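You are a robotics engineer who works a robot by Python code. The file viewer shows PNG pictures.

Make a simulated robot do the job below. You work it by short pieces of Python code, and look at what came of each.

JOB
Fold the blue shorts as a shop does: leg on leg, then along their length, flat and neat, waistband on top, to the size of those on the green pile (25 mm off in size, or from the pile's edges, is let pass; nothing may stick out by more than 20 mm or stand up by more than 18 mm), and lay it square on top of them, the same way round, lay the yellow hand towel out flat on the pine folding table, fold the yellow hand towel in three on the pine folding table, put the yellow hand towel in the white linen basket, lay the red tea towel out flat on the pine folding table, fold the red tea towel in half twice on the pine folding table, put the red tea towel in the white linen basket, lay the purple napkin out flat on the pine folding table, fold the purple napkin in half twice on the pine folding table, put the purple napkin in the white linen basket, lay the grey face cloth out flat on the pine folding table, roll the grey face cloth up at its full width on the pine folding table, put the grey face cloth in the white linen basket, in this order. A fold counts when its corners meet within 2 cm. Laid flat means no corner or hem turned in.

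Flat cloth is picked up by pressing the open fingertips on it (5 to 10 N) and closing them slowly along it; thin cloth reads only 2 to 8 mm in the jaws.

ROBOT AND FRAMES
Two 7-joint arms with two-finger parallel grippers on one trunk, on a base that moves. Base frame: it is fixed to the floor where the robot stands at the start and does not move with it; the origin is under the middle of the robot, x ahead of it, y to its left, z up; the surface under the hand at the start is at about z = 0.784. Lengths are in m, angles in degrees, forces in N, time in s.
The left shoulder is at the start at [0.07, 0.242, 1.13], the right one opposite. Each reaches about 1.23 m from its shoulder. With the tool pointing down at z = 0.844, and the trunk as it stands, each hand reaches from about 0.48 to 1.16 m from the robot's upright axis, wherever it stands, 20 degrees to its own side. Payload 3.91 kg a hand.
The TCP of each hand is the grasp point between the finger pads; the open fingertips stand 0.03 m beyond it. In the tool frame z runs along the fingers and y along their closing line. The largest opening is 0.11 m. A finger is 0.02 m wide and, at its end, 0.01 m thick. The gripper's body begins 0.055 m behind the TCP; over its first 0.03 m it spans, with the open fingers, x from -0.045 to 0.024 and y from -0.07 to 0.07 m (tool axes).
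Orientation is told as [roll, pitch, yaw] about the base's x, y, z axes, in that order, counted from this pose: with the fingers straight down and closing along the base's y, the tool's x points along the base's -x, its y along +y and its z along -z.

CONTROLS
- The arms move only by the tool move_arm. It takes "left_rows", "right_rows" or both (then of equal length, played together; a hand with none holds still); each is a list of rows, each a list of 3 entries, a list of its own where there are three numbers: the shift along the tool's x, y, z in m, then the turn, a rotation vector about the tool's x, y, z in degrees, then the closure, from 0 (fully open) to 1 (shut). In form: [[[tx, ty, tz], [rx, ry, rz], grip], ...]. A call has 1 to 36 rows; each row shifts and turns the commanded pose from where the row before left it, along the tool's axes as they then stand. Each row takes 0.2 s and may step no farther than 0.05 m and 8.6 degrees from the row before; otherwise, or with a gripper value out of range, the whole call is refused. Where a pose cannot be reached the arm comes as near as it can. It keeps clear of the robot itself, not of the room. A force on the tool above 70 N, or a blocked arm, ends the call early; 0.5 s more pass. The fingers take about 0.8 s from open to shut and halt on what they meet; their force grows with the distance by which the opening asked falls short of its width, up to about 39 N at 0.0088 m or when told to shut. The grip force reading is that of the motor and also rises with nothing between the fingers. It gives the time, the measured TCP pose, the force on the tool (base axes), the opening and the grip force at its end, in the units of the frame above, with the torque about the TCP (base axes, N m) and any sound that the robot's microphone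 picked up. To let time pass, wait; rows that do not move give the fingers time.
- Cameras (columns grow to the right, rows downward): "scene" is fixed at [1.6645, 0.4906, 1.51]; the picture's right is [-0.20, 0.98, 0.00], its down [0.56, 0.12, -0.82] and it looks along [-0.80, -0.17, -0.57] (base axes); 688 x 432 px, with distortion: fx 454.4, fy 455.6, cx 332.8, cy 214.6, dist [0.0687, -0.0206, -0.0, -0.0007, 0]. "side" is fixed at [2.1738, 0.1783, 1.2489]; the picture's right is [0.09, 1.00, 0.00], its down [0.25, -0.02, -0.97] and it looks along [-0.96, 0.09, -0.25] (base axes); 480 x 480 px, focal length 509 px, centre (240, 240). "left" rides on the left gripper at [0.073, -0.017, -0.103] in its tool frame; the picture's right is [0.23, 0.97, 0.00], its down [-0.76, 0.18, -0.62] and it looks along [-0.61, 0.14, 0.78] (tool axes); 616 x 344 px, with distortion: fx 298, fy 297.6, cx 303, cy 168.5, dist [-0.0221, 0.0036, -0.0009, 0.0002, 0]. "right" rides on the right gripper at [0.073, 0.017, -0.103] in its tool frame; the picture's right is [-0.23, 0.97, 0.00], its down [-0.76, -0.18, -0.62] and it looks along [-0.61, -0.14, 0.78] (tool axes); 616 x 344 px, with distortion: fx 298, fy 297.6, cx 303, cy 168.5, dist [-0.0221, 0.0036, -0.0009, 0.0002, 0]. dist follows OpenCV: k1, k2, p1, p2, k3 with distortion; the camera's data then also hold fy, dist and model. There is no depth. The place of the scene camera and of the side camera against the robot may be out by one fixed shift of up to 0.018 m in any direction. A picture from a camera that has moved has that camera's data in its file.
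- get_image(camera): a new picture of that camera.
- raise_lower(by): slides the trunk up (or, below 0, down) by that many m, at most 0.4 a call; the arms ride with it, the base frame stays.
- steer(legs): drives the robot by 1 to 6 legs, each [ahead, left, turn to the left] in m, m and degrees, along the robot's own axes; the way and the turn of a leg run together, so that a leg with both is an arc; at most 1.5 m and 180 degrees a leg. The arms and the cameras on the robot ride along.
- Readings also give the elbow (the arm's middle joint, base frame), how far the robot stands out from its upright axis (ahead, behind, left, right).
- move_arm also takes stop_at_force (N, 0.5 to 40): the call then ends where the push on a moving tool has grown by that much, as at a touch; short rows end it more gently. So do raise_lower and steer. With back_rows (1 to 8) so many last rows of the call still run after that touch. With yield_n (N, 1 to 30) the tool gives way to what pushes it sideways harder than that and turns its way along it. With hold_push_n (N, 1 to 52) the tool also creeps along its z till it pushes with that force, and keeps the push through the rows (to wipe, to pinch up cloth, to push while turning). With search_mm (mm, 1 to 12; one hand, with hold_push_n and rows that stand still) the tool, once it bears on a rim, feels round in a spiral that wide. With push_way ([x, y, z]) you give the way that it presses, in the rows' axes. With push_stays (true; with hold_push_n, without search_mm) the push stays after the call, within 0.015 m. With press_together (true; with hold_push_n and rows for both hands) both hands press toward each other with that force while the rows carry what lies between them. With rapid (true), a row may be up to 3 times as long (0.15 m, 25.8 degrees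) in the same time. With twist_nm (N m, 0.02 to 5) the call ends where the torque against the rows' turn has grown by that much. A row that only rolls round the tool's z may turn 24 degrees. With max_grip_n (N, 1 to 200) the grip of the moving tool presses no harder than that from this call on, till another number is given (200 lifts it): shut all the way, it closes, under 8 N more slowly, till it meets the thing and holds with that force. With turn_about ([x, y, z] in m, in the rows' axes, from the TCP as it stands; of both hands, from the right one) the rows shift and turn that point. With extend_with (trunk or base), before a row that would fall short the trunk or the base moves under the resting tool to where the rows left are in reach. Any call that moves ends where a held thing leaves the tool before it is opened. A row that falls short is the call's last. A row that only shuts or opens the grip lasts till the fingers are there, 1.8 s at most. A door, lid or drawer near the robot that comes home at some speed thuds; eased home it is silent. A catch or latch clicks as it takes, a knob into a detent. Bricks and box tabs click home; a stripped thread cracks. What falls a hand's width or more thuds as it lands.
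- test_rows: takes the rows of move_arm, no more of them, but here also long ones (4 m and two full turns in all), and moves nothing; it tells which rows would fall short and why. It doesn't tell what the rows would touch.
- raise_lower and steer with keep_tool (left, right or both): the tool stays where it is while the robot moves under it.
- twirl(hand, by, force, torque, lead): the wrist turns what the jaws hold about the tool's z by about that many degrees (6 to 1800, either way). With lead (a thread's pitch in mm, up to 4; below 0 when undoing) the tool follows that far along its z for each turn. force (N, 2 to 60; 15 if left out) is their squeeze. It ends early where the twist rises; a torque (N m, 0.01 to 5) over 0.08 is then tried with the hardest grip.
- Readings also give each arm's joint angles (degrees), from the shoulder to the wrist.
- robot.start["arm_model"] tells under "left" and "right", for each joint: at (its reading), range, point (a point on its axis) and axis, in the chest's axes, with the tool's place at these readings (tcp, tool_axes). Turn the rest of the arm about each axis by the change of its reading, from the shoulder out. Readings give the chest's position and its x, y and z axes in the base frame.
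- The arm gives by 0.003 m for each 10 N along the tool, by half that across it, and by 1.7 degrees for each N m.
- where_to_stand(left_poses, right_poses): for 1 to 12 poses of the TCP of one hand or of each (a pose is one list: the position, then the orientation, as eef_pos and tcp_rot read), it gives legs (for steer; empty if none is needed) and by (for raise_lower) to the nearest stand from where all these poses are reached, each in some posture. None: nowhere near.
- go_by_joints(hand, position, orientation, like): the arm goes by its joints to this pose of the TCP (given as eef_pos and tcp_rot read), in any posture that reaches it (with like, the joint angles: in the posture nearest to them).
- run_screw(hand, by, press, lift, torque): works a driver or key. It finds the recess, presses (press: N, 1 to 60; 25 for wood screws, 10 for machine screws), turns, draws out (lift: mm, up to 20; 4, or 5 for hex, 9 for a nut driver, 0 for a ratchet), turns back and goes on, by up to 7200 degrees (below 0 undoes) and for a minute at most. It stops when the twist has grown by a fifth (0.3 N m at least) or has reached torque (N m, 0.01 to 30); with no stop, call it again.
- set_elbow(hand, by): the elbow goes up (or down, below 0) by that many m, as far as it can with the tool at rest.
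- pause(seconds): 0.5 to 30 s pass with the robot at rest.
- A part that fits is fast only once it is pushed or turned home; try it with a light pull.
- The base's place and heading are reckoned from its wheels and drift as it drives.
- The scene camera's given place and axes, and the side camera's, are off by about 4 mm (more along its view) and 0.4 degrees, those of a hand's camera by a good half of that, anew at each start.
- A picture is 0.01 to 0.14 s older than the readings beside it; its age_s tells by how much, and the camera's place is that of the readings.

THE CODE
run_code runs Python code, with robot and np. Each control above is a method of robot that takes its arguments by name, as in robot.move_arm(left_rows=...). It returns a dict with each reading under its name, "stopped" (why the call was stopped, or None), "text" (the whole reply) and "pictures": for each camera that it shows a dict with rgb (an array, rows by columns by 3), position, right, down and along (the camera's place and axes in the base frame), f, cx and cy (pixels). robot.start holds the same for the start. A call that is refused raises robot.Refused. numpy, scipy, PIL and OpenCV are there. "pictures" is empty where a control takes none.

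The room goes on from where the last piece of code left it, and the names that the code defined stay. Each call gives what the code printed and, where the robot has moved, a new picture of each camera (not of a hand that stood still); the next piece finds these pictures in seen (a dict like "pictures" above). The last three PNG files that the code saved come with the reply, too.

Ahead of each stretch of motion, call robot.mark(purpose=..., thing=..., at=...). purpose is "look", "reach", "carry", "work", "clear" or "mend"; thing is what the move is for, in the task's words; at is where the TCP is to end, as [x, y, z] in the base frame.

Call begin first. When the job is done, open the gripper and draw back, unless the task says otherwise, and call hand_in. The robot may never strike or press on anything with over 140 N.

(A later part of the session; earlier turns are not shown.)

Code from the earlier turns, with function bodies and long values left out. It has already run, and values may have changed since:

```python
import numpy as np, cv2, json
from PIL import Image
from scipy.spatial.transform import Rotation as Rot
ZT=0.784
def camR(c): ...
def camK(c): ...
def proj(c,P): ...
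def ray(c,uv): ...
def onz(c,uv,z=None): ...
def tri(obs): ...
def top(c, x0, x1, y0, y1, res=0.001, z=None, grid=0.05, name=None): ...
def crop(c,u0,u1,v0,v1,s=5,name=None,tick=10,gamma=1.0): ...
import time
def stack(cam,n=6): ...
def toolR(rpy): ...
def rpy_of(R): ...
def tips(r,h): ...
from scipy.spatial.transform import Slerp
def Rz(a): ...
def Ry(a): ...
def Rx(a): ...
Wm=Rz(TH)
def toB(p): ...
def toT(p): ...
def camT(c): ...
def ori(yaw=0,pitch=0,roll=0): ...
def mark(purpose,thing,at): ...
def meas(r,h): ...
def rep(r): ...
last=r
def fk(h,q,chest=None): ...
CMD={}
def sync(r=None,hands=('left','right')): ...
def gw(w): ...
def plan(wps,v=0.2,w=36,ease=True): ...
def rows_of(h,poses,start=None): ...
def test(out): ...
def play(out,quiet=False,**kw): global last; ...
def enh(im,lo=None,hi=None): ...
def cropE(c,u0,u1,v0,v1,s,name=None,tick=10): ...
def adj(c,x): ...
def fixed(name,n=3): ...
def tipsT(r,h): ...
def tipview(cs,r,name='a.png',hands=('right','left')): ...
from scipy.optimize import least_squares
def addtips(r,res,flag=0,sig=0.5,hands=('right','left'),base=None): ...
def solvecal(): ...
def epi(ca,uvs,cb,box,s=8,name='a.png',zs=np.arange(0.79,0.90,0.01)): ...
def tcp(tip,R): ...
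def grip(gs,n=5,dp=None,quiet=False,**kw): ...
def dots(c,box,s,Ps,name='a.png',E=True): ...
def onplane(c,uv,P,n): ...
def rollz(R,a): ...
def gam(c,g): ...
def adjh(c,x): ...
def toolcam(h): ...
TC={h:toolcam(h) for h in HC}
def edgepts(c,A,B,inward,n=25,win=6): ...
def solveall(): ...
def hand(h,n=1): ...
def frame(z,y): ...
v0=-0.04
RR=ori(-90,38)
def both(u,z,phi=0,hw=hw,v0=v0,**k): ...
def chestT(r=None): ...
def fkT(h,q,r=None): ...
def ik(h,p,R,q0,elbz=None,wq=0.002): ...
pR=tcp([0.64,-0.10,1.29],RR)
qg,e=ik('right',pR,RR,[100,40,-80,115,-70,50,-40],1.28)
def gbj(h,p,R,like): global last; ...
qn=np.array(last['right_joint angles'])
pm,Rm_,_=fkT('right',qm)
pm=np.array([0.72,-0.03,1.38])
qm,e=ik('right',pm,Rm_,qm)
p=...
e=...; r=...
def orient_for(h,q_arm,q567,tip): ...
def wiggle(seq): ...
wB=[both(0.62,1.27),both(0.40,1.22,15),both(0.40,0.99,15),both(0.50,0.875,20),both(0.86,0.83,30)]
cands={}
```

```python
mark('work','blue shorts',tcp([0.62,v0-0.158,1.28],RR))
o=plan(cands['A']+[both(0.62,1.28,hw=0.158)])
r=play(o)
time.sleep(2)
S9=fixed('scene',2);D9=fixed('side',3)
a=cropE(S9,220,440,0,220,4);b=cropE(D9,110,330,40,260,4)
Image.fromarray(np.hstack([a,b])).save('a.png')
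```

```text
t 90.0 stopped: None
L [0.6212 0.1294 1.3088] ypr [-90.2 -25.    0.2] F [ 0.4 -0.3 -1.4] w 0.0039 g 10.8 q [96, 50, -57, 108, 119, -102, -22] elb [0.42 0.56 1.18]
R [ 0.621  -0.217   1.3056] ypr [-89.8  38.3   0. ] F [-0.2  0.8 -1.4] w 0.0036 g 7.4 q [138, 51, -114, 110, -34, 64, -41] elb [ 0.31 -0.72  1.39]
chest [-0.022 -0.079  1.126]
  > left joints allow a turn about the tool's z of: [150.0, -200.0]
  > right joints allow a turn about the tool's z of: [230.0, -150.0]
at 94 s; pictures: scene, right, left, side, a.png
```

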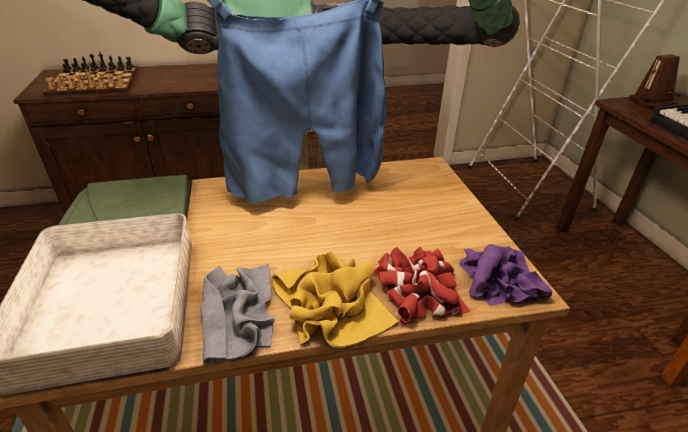

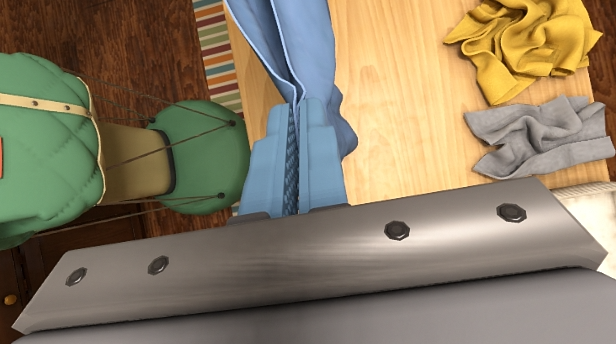

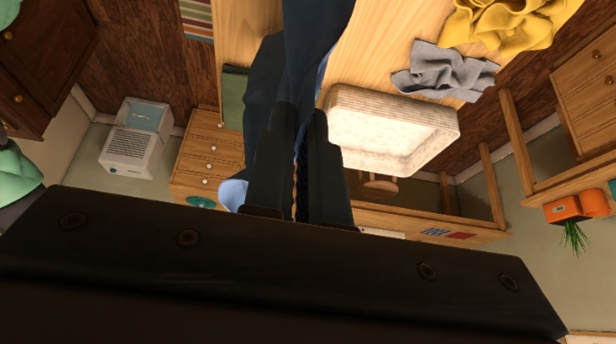

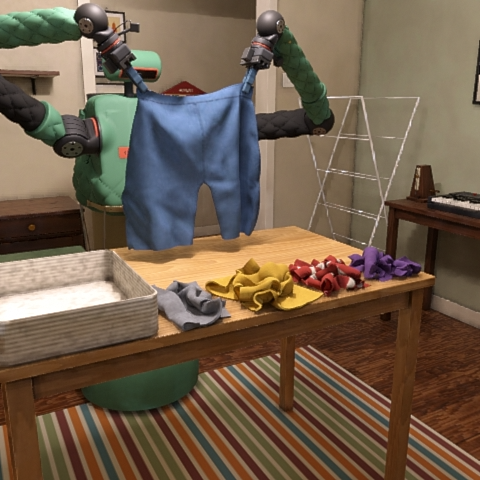

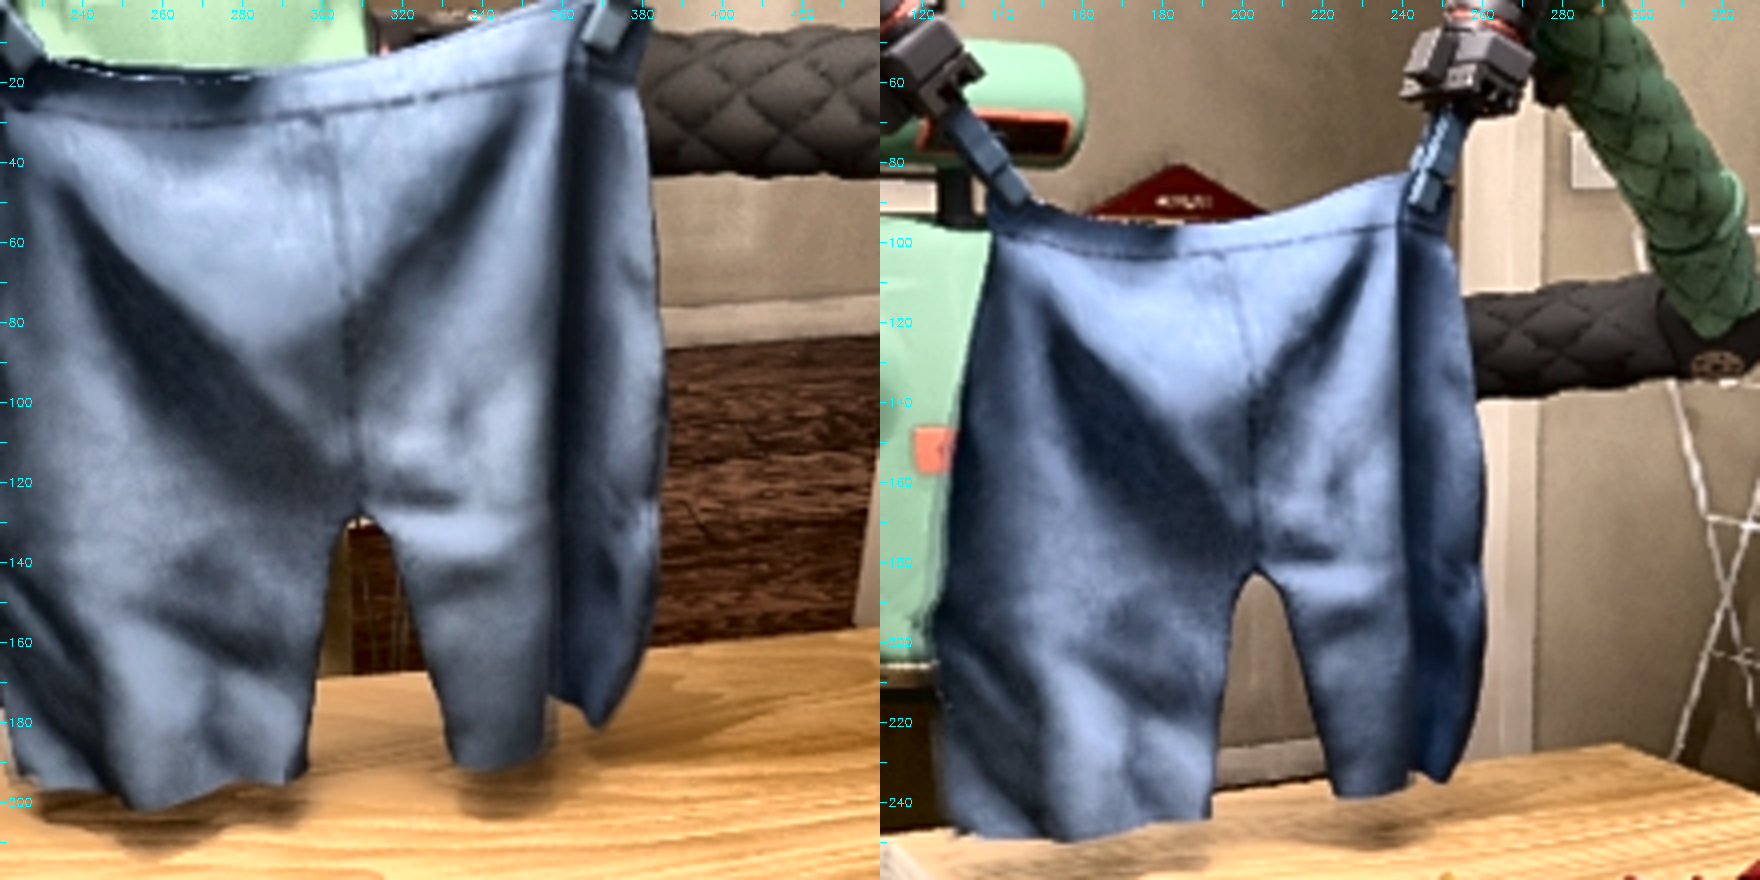

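```python
sync()
RL=ori(-90,-17)
def both(u,z,phi=0,dl=(0,0,0),hw=0.165,v0=v0,**k):
    a=Ry(phi)@RL;b=Ry(phi)@RR
    return dict(left=(tcp(np.array([u,v0+hw,z])+dl,a),a,None),right=(tcp([u,v0-hw,z],b),b,None),**k)
w=[both(0.47,1.29,8,(0,0,-0.016)),both(0.385,1.20,15,(0,0,-0.016)),both(0.395,1.0,17,(0,0,-0.016)),both(0.49,0.88,25,(-0.012,0,-0.008),v=0.14),both(0.62,0.84,30,(-0.016,0,0),v=0.12),both(0.85,0.825,30,(-0.016,0,0),v=0.12)]
o=plan(w); t=test(o); print(len(o['left']),t)
if t.startswith('every'):
    mark('work','blue shorts',w[-1]['right'][0])
    r=play(o)
    S10=fixed('scene',3); top(S10,0.3,1.0,-0.45,0.45,res=0.0008,z=0.788,name='a.png')
```

```text
34 every row is in reach
t 106.1 stopped: None
L [0.8472 0.1338 0.8495] ypr [-81.5 -14.7 -31.5] F [-1.4 -1.4 -0.7] w 0.0039 g 10.6 q [75, 34, -77, 69, 109, -104, -48] elb [0.51 0.44 1.01]
R [ 0.8627 -0.2253  0.8438] ypr [-111.4   32.4  -36.1] F [-0.1  1.8  0.9] w 0.0036 g 7.7 q [93, 32, -114, 69, -30, 75, -61] elb [ 0.53 -0.58  1.13]
chest [-0.019 -0.078  1.127]
  > left joints allow a turn about the tool's z of: [120.0, -230.0]
  > right joints allow a turn about the tool's z of: [250.0, -120.0]
  ! off right [ 0.0009 -0.0018 -0.0017] 0.2
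at 108 s; pictures: scene, right, left, side, a.png
```

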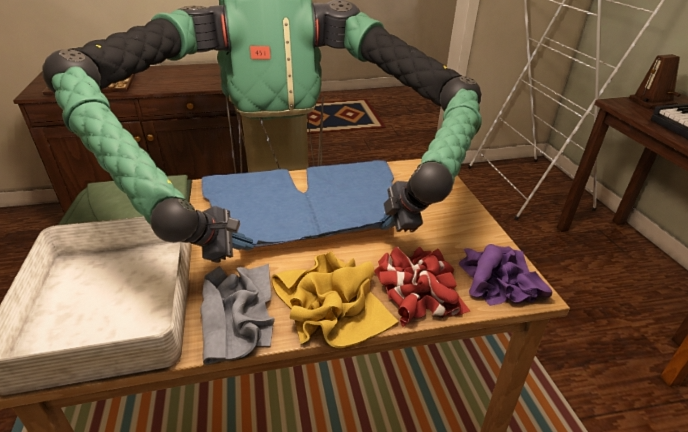

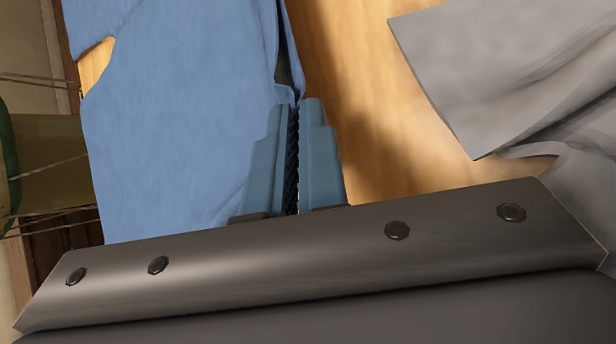

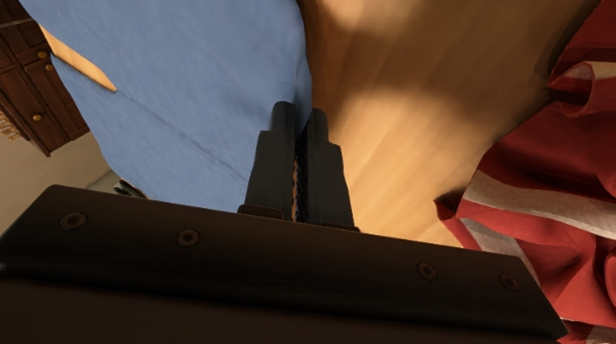

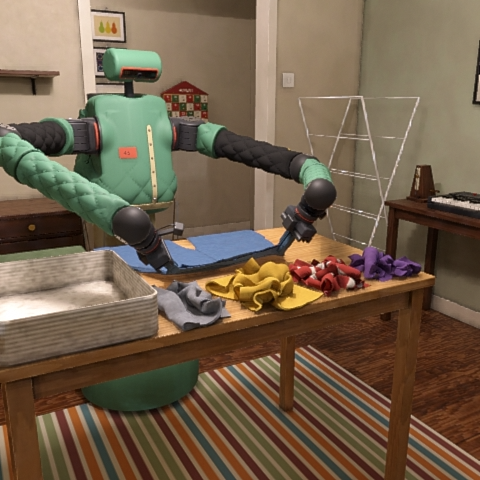

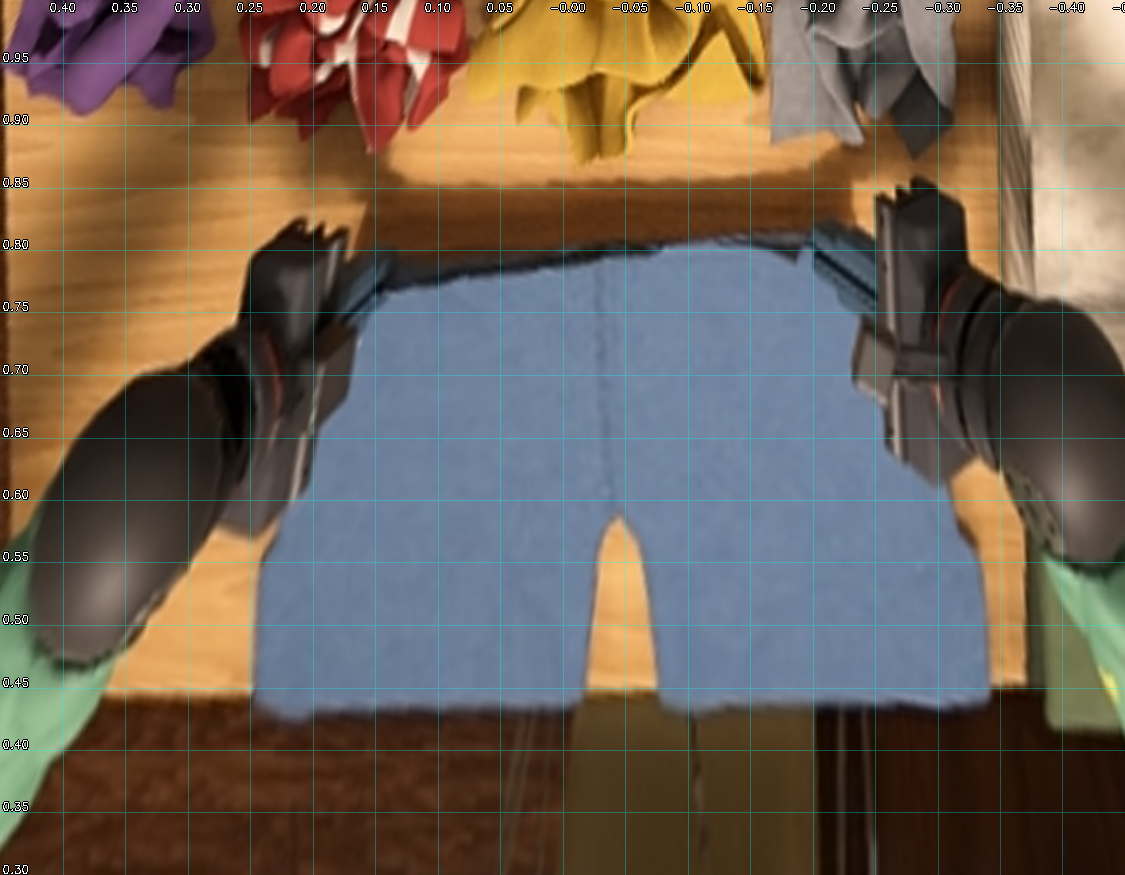

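```python
sync()
pr,Rm,_=CMD['right']
Rp=ori(0,0,-5)
mark('clear','blue shorts',pr-0.05*Rm[:,2])
w=[{'right':(pr+[0.002,0,-0.004],None,gw(0.03)),'n':3},{'right':(pr-0.04*Rm[:,2]+[0.005,0,0.0],None,gw(0.036)),'v':0.1},{'right':([0.78,-0.22,0.96],ori(-85,15,-15),None)},{'right':([0.52,0.10,0.95],ori(-20,0,-5),None)},{'right':(tcp([0.462,0.241,0.835],Rp),Rp,gw(0.036))}]
o=plan(w); t=test(o); print(len(o['right']),t)
if t.startswith('every'):
    play({'right':o['right'][:6]},quiet=True)
    mark('reach','blue shorts',tcp([0.462,0.241,0.787],Rp))
    r=play({'right':o['right'][6:]})
    S10=fixed('scene',3); top(S10,0.3,1.0,-0.45,0.45,res=0.0008,z=0.788,name='a.png')
    R10=hand('right'); top(R10,0.40,0.60,0.12,0.34,res=0.0003,z=0.788,grid=0.02,name='b.png')
```

```text
26 every row is in reach
t 114.7 stopped: None
L [0.8475 0.1354 0.8498] ypr [-81.6 -14.6 -31.3] F [-0.2 -0.5 -0.8] w 0.0039 g 11.3 q [75, 34, -77, 69, 108, -104, -48] elb [0.51 0.43 1.01]
R [0.4617 0.2432 0.8628] ypr [ 0.2 -0.2 -5. ] F [ 0.2  0.2 -0.9] w 0.0365 g 0.1 q [108, -11, -112, 102, -74, 67, -74] elb [ 0.56 -0.18  1.27]
chest [-0.021 -0.074  1.126]
  > right joints allow a turn about the tool's z of: [140.0, -100.0]
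at 115 s; pictures: scene, right, side, a.png, b.png
```

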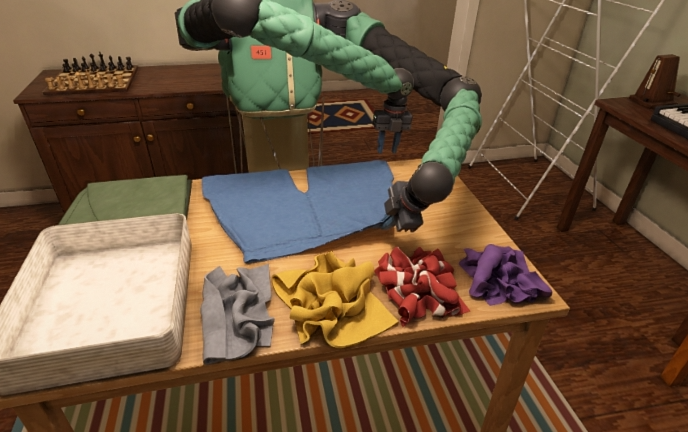

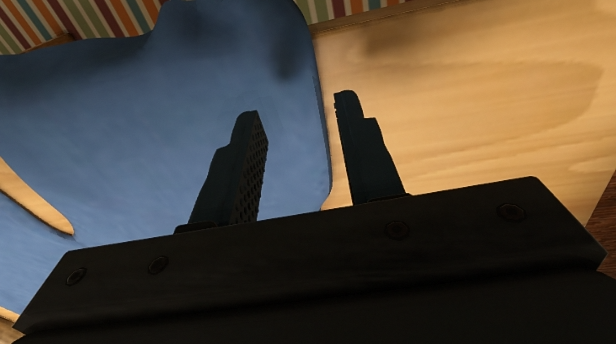

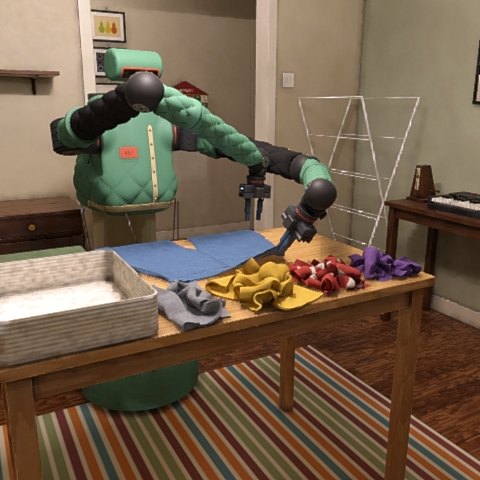

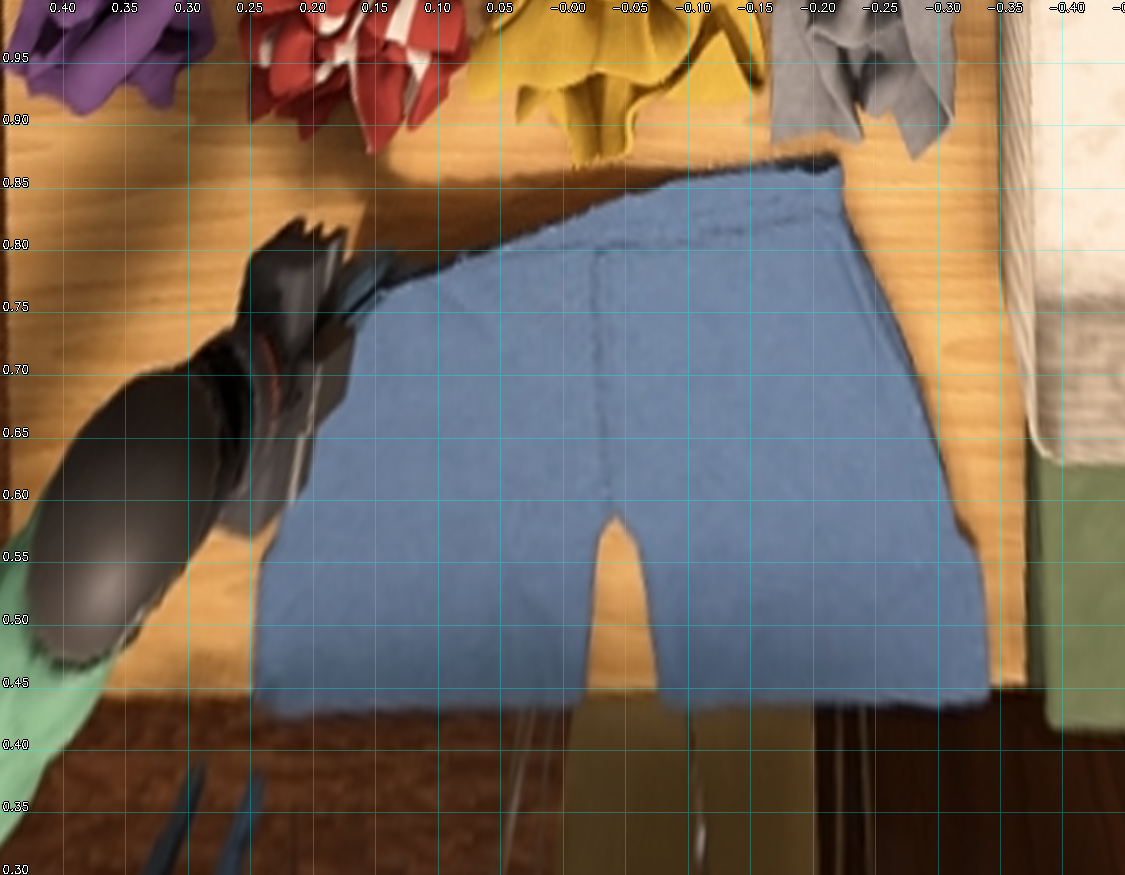

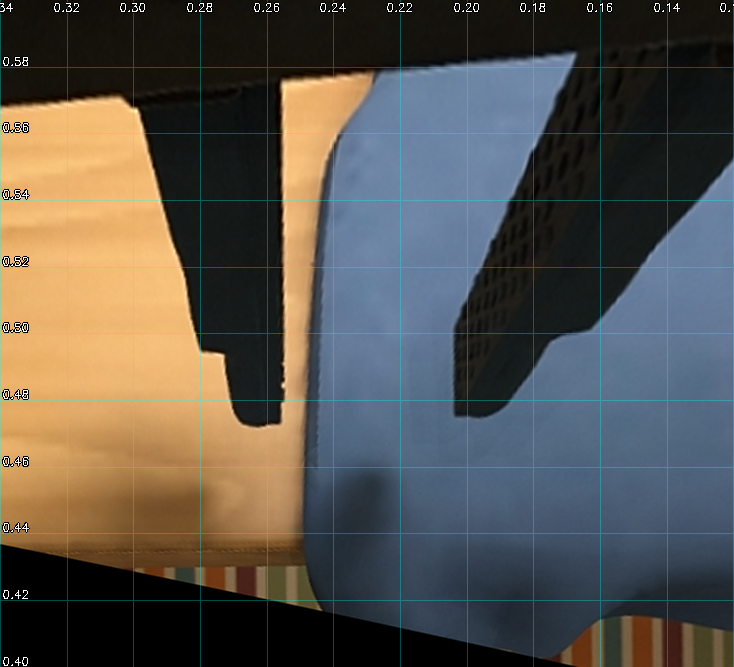

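```python
sync(hands=['right'])
r=play(plan([{'right':(tcp([0.459,0.243,0.80],Rp),Rp,None)}],v=0.1),quiet=True)
r=play(plan([{'right':(tcp([0.459,0.243,0.780],Rp),Rp,None)}],v=0.02,ease=False),stop_at_force=5)
p,R=meas(r,'right'); print('tip',p+0.03*R[:,2])
```

```text
t 117.1 stopped: stopped in row 5 (right hand): the force on the tool changed by as much as was asked; the commanded pose now lies on the row's line, as far along as the tool got
L [0.8475 0.1352 0.8497] ypr [-81.6 -14.6 -31.3] F [ 0.2 -0.2  0.3] w 0.0039 g 10.1 q [75, 34, -77, 69, 108, -104, -48] elb [0.51 0.43 1.01]
R [0.459  0.2444 0.8159] ypr [ 0.1  0.4 -5.4] F [ 0.7 -0.5 -0.5] w 0.0365 g 0.5 q [106, -13, -115, 101, -76, 64, -74] elb [ 0.56 -0.17  1.25]
chest [-0.021 -0.074  1.126]
  > right joints allow a turn about the tool's z of: [150.0, -100.0]
  > stopped in row 5 (right hand): the force on the tool changed by as much as was asked; the commanded pose now lies on the row's line, as far along as the tool got
tip [0.45879214 0.24159989 0.78603387]
at 117 s; pictures: scene, right, side
```

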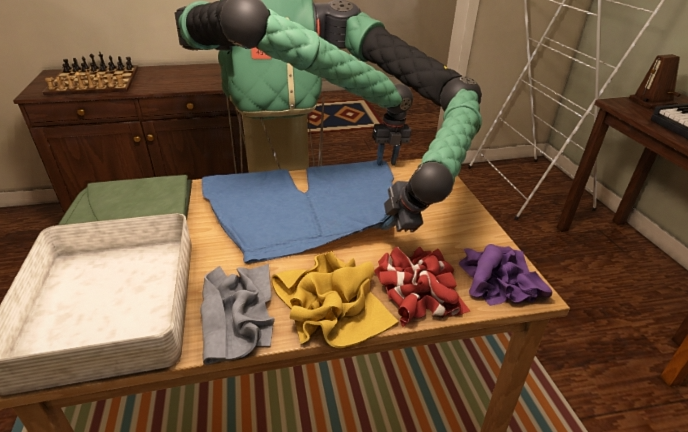

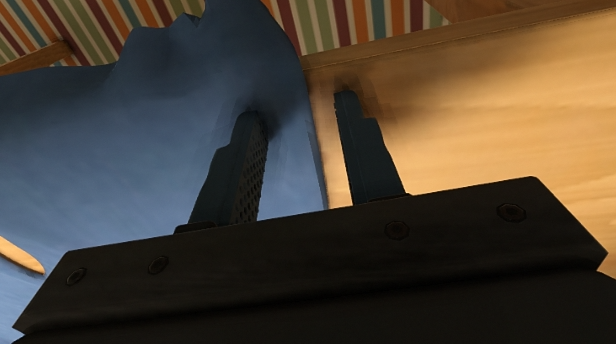

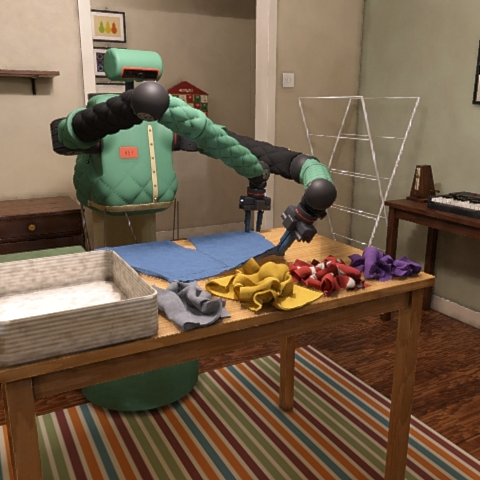

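```python
r=grip({'right':1.0},n=7,dp=[0,-0.010,0],hold_push_n=6)
R11=hand('right'); cropE(gam(R11,.7),180,420,30,220,5,'a.png')
```

```text
t 119.2 stopped: None
L [0.8474 0.1352 0.8498] ypr [-81.6 -14.6 -31.3] F [ 0.6 -0.9 -1.1] w 0.0039 g 10.7 q [75, 34, -77, 69, 108, -104, -48] elb [0.51 0.43 1.01]
R [0.4586 0.2354 0.817 ] ypr [ 0.2  0.3 -5. ] F [0.5 0.9 5. ] w 0.0012 g 39.0 q [106, -12, -115, 102, -77, 64, -74] elb [ 0.56 -0.18  1.25]
chest [-0.021 -0.074  1.126]
  > right joints allow a turn about the tool's z of: [160.0, -100.0]
at 119 s; pictures: scene, right, side, a.png
```

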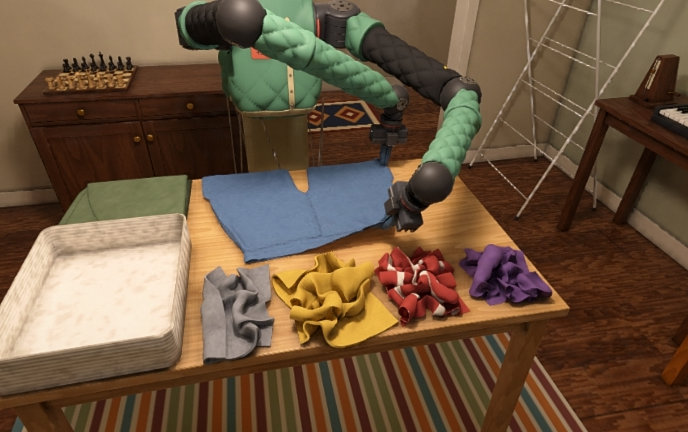

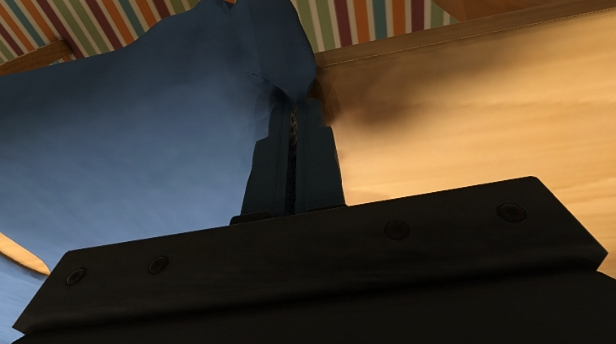

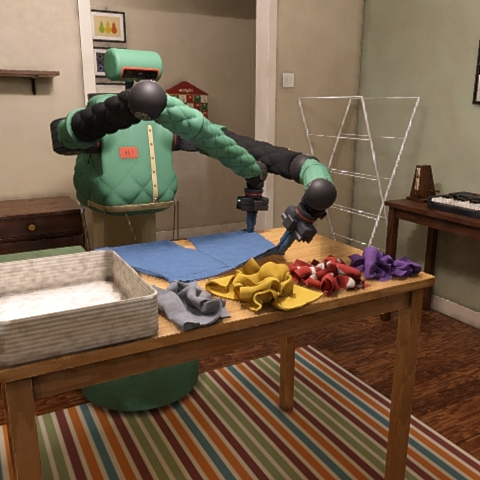

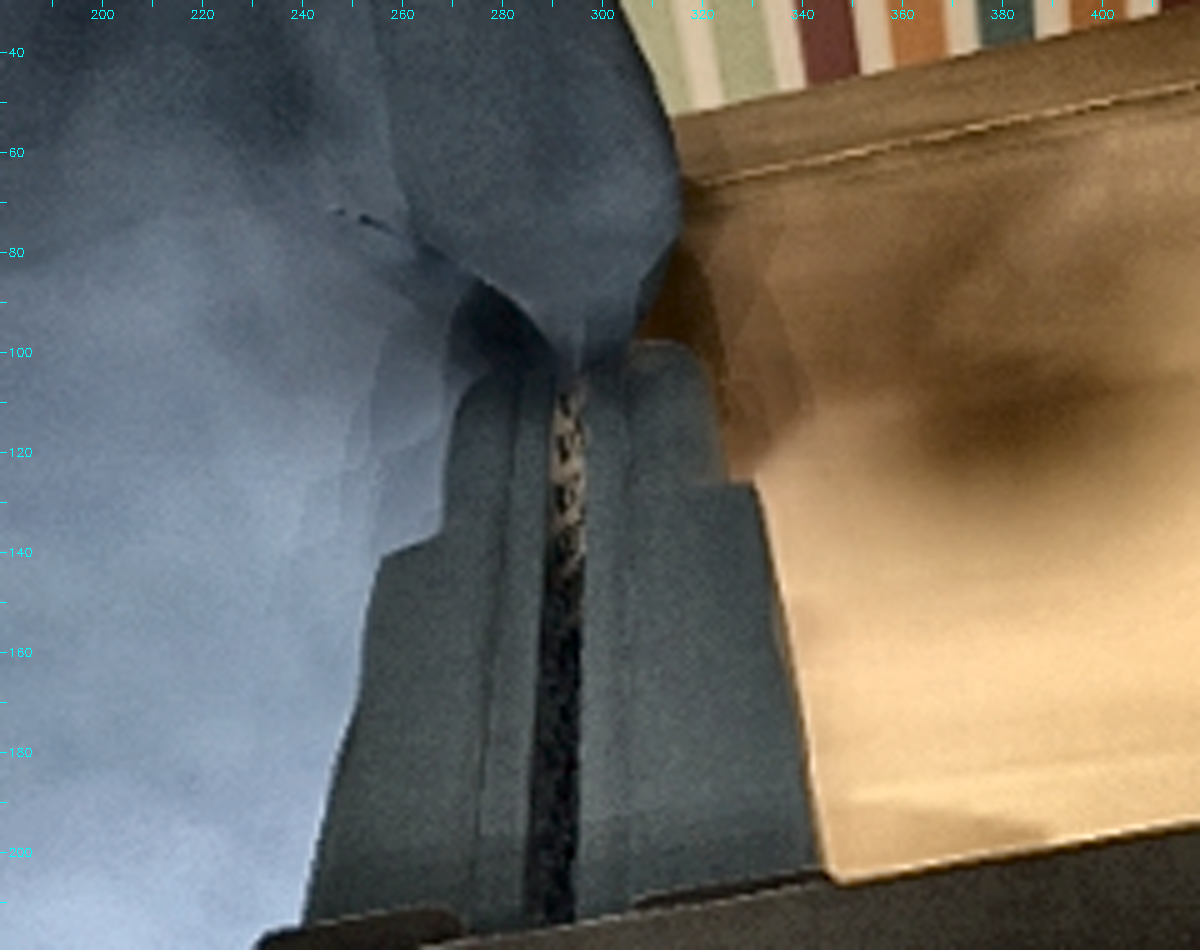

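```python
sync()
def tipof(h): p,R,_=CMD[h]; return p+0.03*R[:,2]
def slerp(A,B,t): return Slerp([0,1],Rot.from_matrix([A,B]))(t).as_matrix()
tl0=tipof('left');tr0=tipof('right');Rl0=CMD['left'][1];Rr0=CMD['right'][1]
tl1=np.array([0.846,-0.200,0.803]);tr1=np.array([0.472,-0.326,0.803])
Rlm=Ry(28)@ori(0,0);Rl1=Ry(24)@ori(90,-8);Rr1=ori(0,0,35)
def arcpt(a,b,th,k=0.88,z0=None):
    s=(1-np.cos(np.radians(th)))/2; p=a+(b-a)*s; rad=np.linalg.norm((b-a)[:2])/2
    z0=ZT+0.003 if z0 is None else z0
    p[2]=z0+np.hypot(p[2]-z0,k*rad*np.sin(np.radians(th))); return p
def fw(th):
    t=th/180; a=slerp(Rl0,Rlm,2*t) if t<=.5 else slerp(Rlm,Rl1,2*t-1); b=slerp(Rr0,Rr1,t)
    return {'left':(tcp(arcpt(tl0,tl1,th,0.92),a),a,None),'right':(tcp(arcpt(tr0,tr1,th,0.92),b),b,None)}
o=plan([fw(t) for t in range(15,181,15)],w=40); t=test(o); print(len(o['left']),t)
if t.startswith('every'):
    mark('work','blue shorts',fw(180)['right'][0])
    r=play(plan([fw(t) for t in range(15,91,15)],w=40))
```

```text
24 every row is in reach
t 123.2 stopped: None
L [ 0.8547 -0.0372  0.9657] ypr [-0.2 27.8  0. ] F [-1.   0.2 -0.3] w 0.0039 g 10.7 q [93, 18, -96, 65, 116, -106, 49] elb [0.58 0.3  1.15]
R [ 0.461  -0.0524  1.0701] ypr [-0.1  0.2 14.4] F [ 1.6  0.1 -0.7] w 0.0012 g 39.3 q [118, 34, -101, 133, -70, 64, -85] elb [ 0.47 -0.59  1.34]
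chest [-0.02  -0.079  1.126]
  > left joints allow a turn about the tool's z of: [220.0, -130.0]
  > right joints allow a turn about the tool's z of: [320.0, -90.0]
  ! off right [-0.0043  0.0019 -0.0031] 0.6
at 123 s; pictures: scene, right, left, side
```

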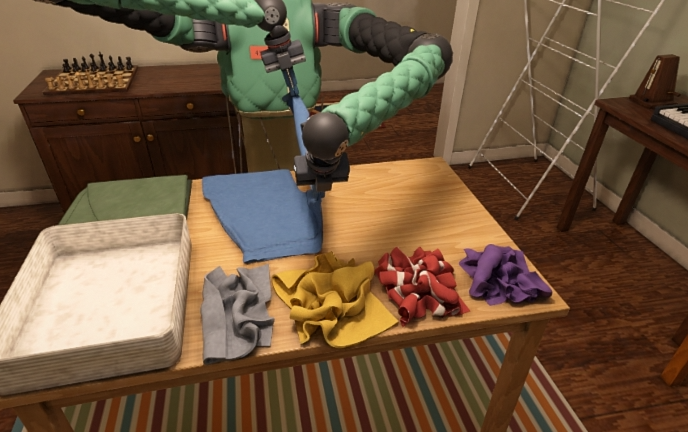

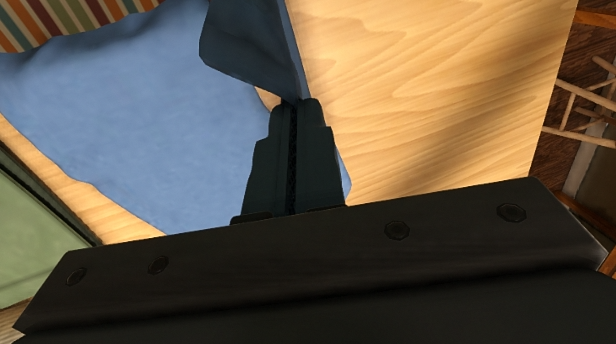

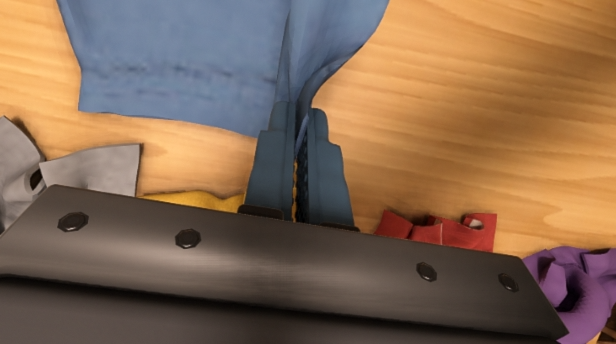

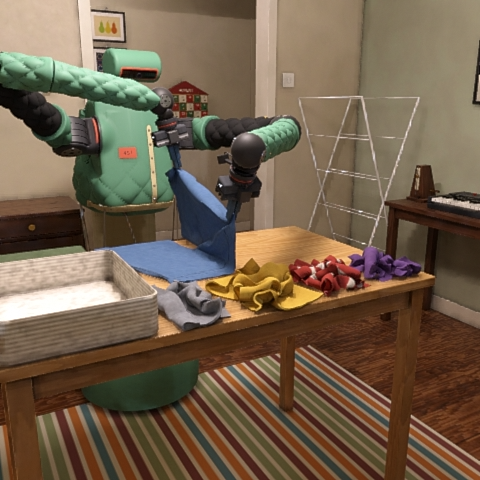

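```python
L12=hand('left');R12=hand('right');S12=fixed('scene',2)
a=top(L12,0.70,0.92,-0.32,0.02,res=0.0005,z=0.788,grid=0.02);b=top(R12,0.38,0.70,-0.40,-0.06,res=0.0005,z=0.788,grid=0.02)
Image.fromarray(np.vstack([a,b])).save('b.png')
r=play(plan([fw(t) for t in (105,120,135,150,165)],w=40))
S13=fixed('scene',2); top(S13,0.3,1.0,-0.45,0.15,res=0.0007,z=0.79,name='a.png')
```

```text
t 128.0 stopped: None
L [ 0.8598 -0.1985  0.8533] ypr [73.7  0.2 24.2] F [-0.5 -0.4 -0.3] w 0.0039 g 11.3 q [91, 0, -108, 52, 116, -97, 122] elb [0.59 0.13 1.13]
R [ 0.468  -0.3312  0.8776] ypr [ 0.2  0.  31.2] F [0.5 0.4 0.8] w 0.0012 g 38.9 q [98, 77, -112, 138, -81, 53, -126] elb [ 0.21 -0.84  1.14]
chest [-0.022 -0.082  1.13 ]
  > left joints allow a turn about the tool's z of: [290.0, -50.0]
  > right joints allow a turn about the tool's z of: [300.0, -40.0]
  ! off left [ 0.002  -0.0007 -0.0032] 0.3
  ! off right [-0.0038  0.0011 -0.0033] 0.5
at 128 s; pictures: scene, right, left, side, b.png, a.png
```

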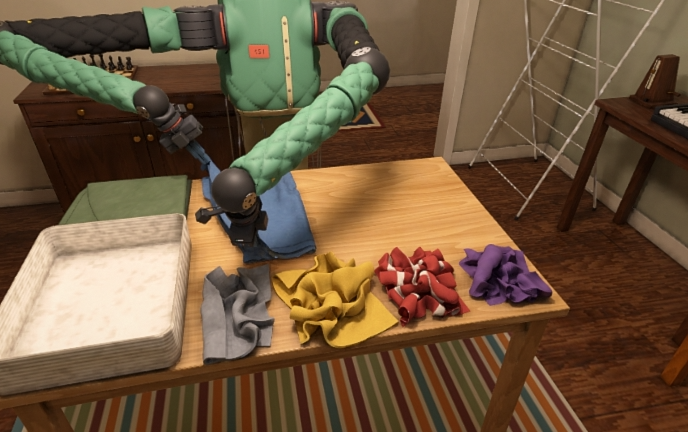

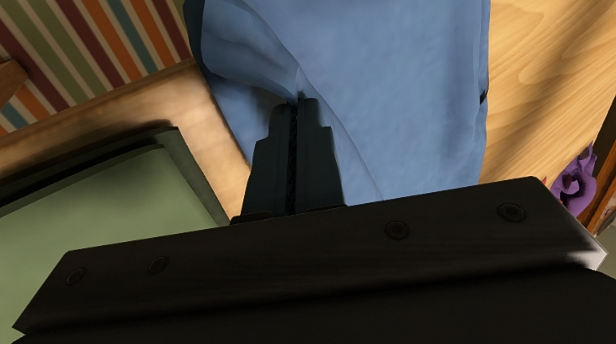

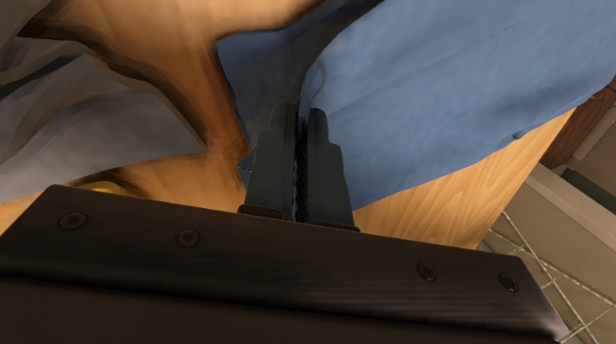

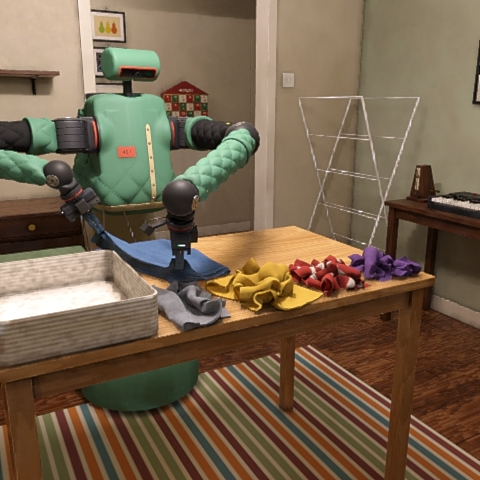

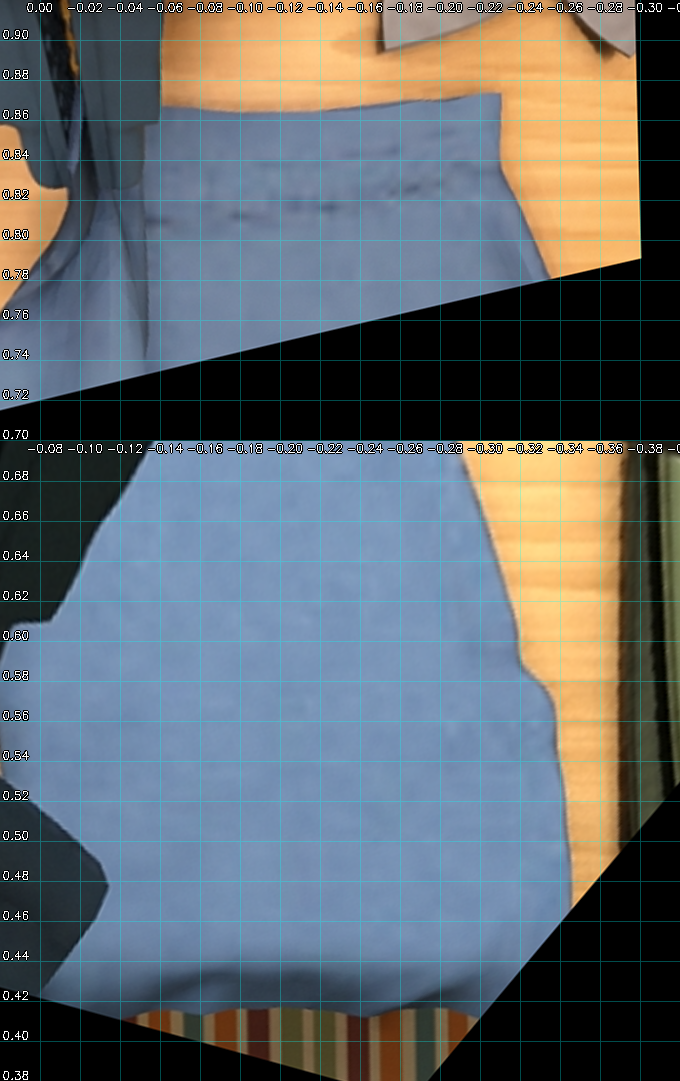

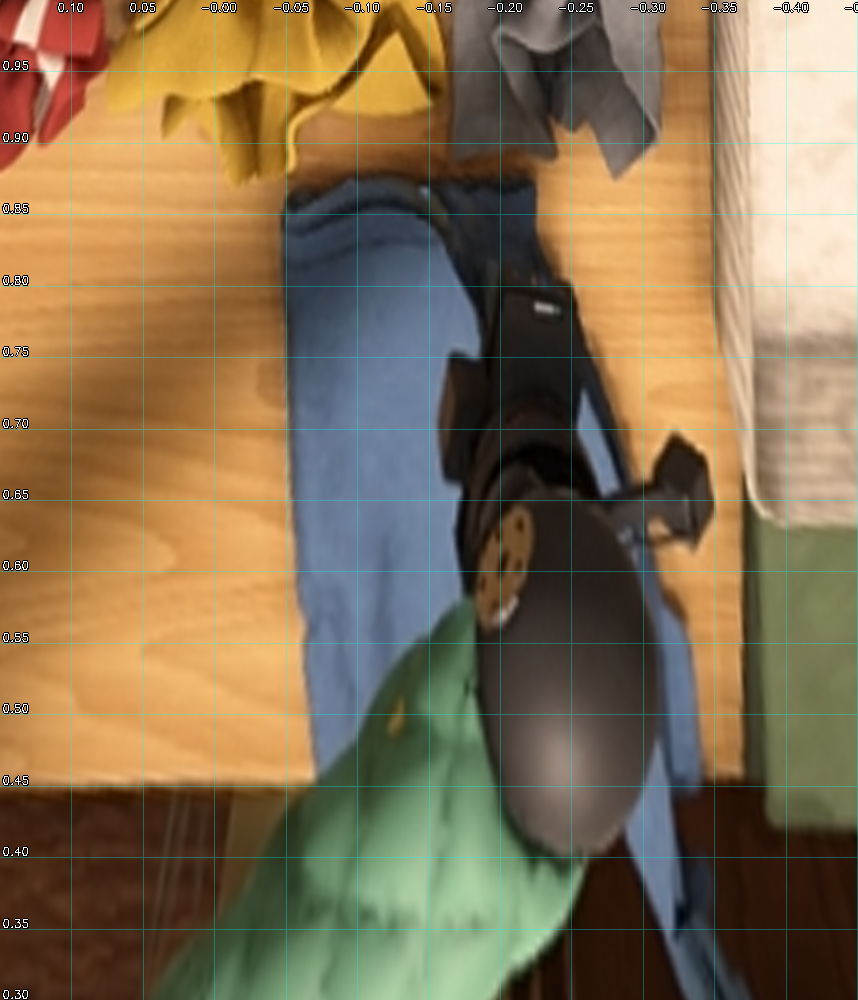

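```python
sync()
Rl1=Ry(28)@ori(88,-8)
pl=tcp([0.851,-0.204,0.806],Rl1); pr=tcp([0.472,-0.330,0.803],Rr1)
r=play(plan([{'left':(pl,Rl1,None),'right':(pr,Rr1,None)}],v=0.1),quiet=True)
mark('clear','blue shorts',pr+[0,-0.03,0.09])
w=[{'left':(pl,None,gw(0.022)),'right':(pr,None,gw(0.024)),'n':3},
   {'left':(pl+[0.028,0,0.02],None,gw(0.028)),'right':(pr+[0,-0.022,0.02],None,gw(0.03)),'v':0.07},
   {'left':([0.87,-0.12,0.96],Ry(15)@ori(50,0),gw(0.04)),'right':([0.50,-0.35,0.95],ori(0,0,10),gw(0.04))},
   {'left':([0.82,0.02,0.98],ori(0,10),gw(0.04)),'right':([0.56,-0.33,0.98],ori(0,0,0),gw(0.04))}]
r=play(plan(w))
S13=fixed('scene',3); top(S13,0.3,1.0,-0.45,0.15,res=0.0007,z=0.792,name='a.png')
```

```text
! off left [-0.0032 -0.0006  0.0032] 0.5
t 134.3 stopped: None
L [0.819  0.0201 0.9823] ypr [ 0.3 10.2 -0.1] F [-0.3  0.  -0.2] w 0.0399 g 0.1 q [99, 30, -100, 85, 107, -92, 54] elb [0.53 0.4  1.2 ]
R [ 0.5621 -0.3321  0.9828] ypr [-0.3  0.   0.3] F [-0.1 -0.4 -0.2] w 0.0401 g 0.1 q [112, 60, -110, 129, -82, 83, -113] elb [ 0.34 -0.78  1.23]
chest [-0.02  -0.08   1.127]
  > left joints allow a turn about the tool's z of: [220.0, -120.0]
  > right joints allow a turn about the tool's z of: [280.0, -60.0]
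  ! off right [ 0.0021 -0.0021  0.0028] 0.4
at 134 s; pictures: scene, right, left, side, a.png
```

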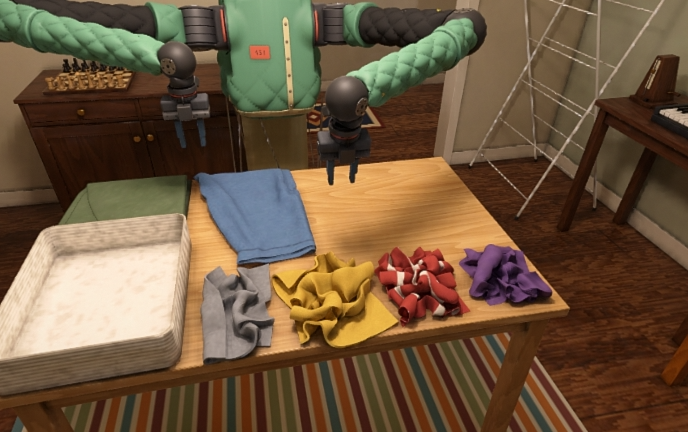

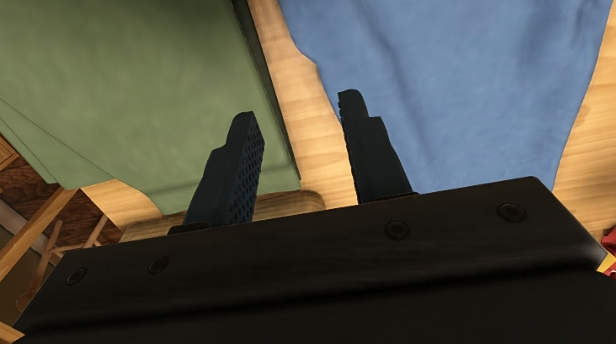

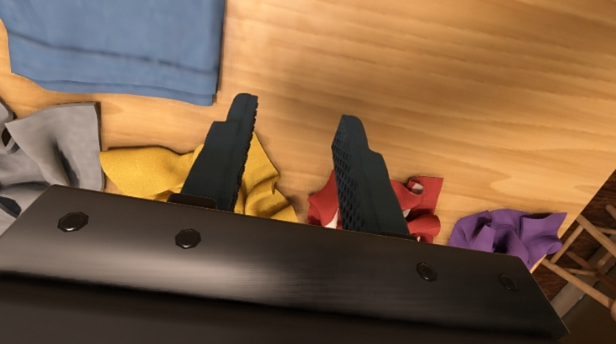

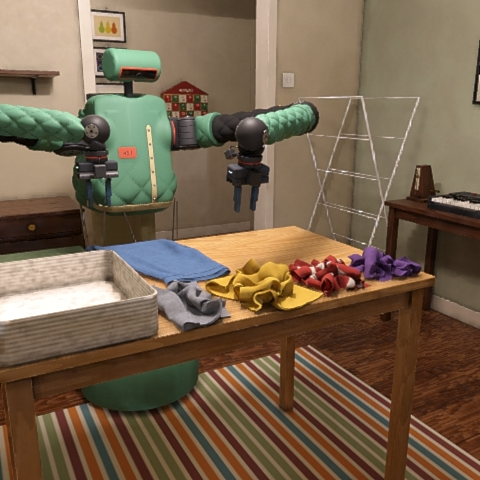

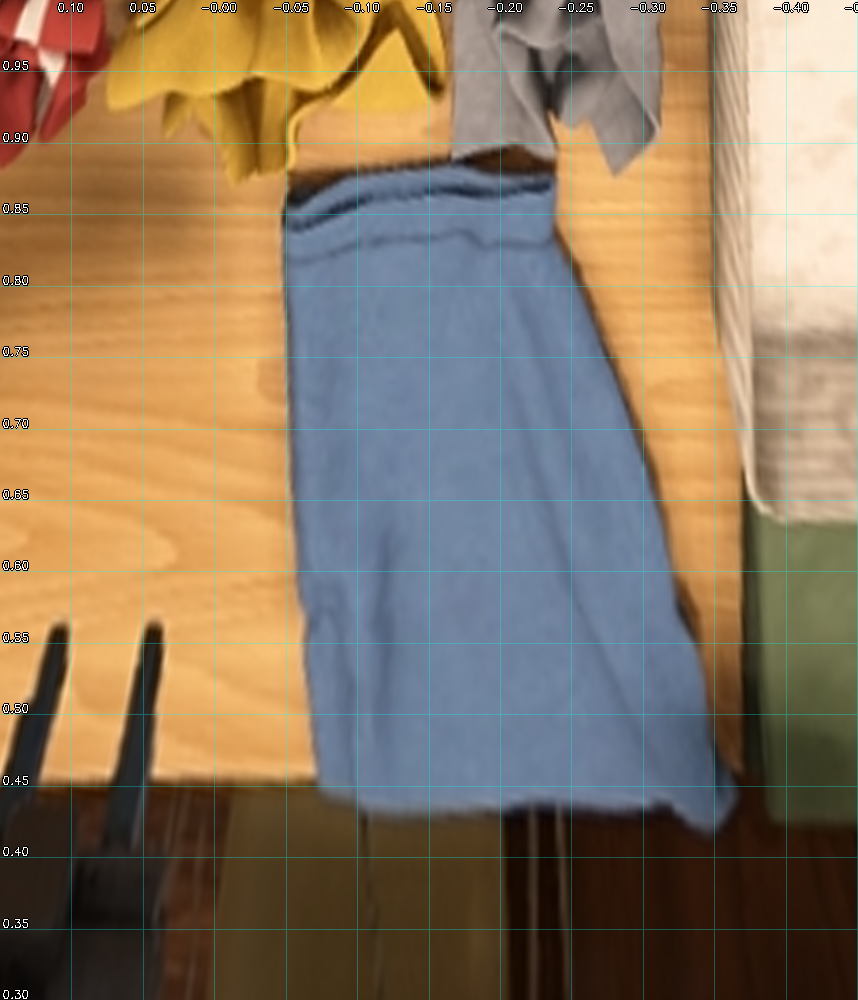

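```python
def rest(h):
    c=camT(robot.get_image(camera=h)['pictures'][h]); M=camR(c).T; M0=camR(TC[h]).T
    U,_,Vt=np.linalg.svd(M@np.linalg.inv(M0)); R=U@Vt
    return c['position']-R@TC[h]['position'],R
def sync2(hands=('left','right')):
    for h in hands:
        p,R=rest(h); CMD[h]=[p,R,CMD[h][2]]
for h in('left','right'):
    p,R=rest(h); print(h,p.round(4),CMD[h][0].round(4),meas(last,h)[0].round(4),np.degrees(Rot.from_matrix(R.T@CMD[h][1]).as_rotvec()).round(2))
L13=hand('left',2);R13=hand('right',2);D13=fixed('side',3)
a=top(L13,0.74,0.92,-0.30,0.02,res=0.0004,z=0.795,grid=0.02);b=top(S13,0.74,0.92,-0.30,0.02,res=0.0004,z=0.795,grid=0.02)
Image.fromarray(np.vstack([enh(a),enh(b)])).save('a.png')
a=cropE(S13,185,325,160,275,7);b=cropE(D13,90,230,230,290,7)
Image.fromarray(np.vstack([a,b])).save('b.png')
top(R13,0.48,0.84,-0.72,0.0,res=0.0006,z=0.812,grid=0.02,name='c.png')
```

```text
left [0.8184 0.0219 0.9841] [0.82 0.02 0.98] [0.819  0.0201 0.9823] [-0.01 -0.16  0.35]
right [ 0.561  -0.3312  0.9826] [ 0.56 -0.33  0.98] [ 0.5621 -0.3321  0.9828] [ 0.28  0.06 -0.51]
at 134 s; pictures: a.png, b.png, c.png
```

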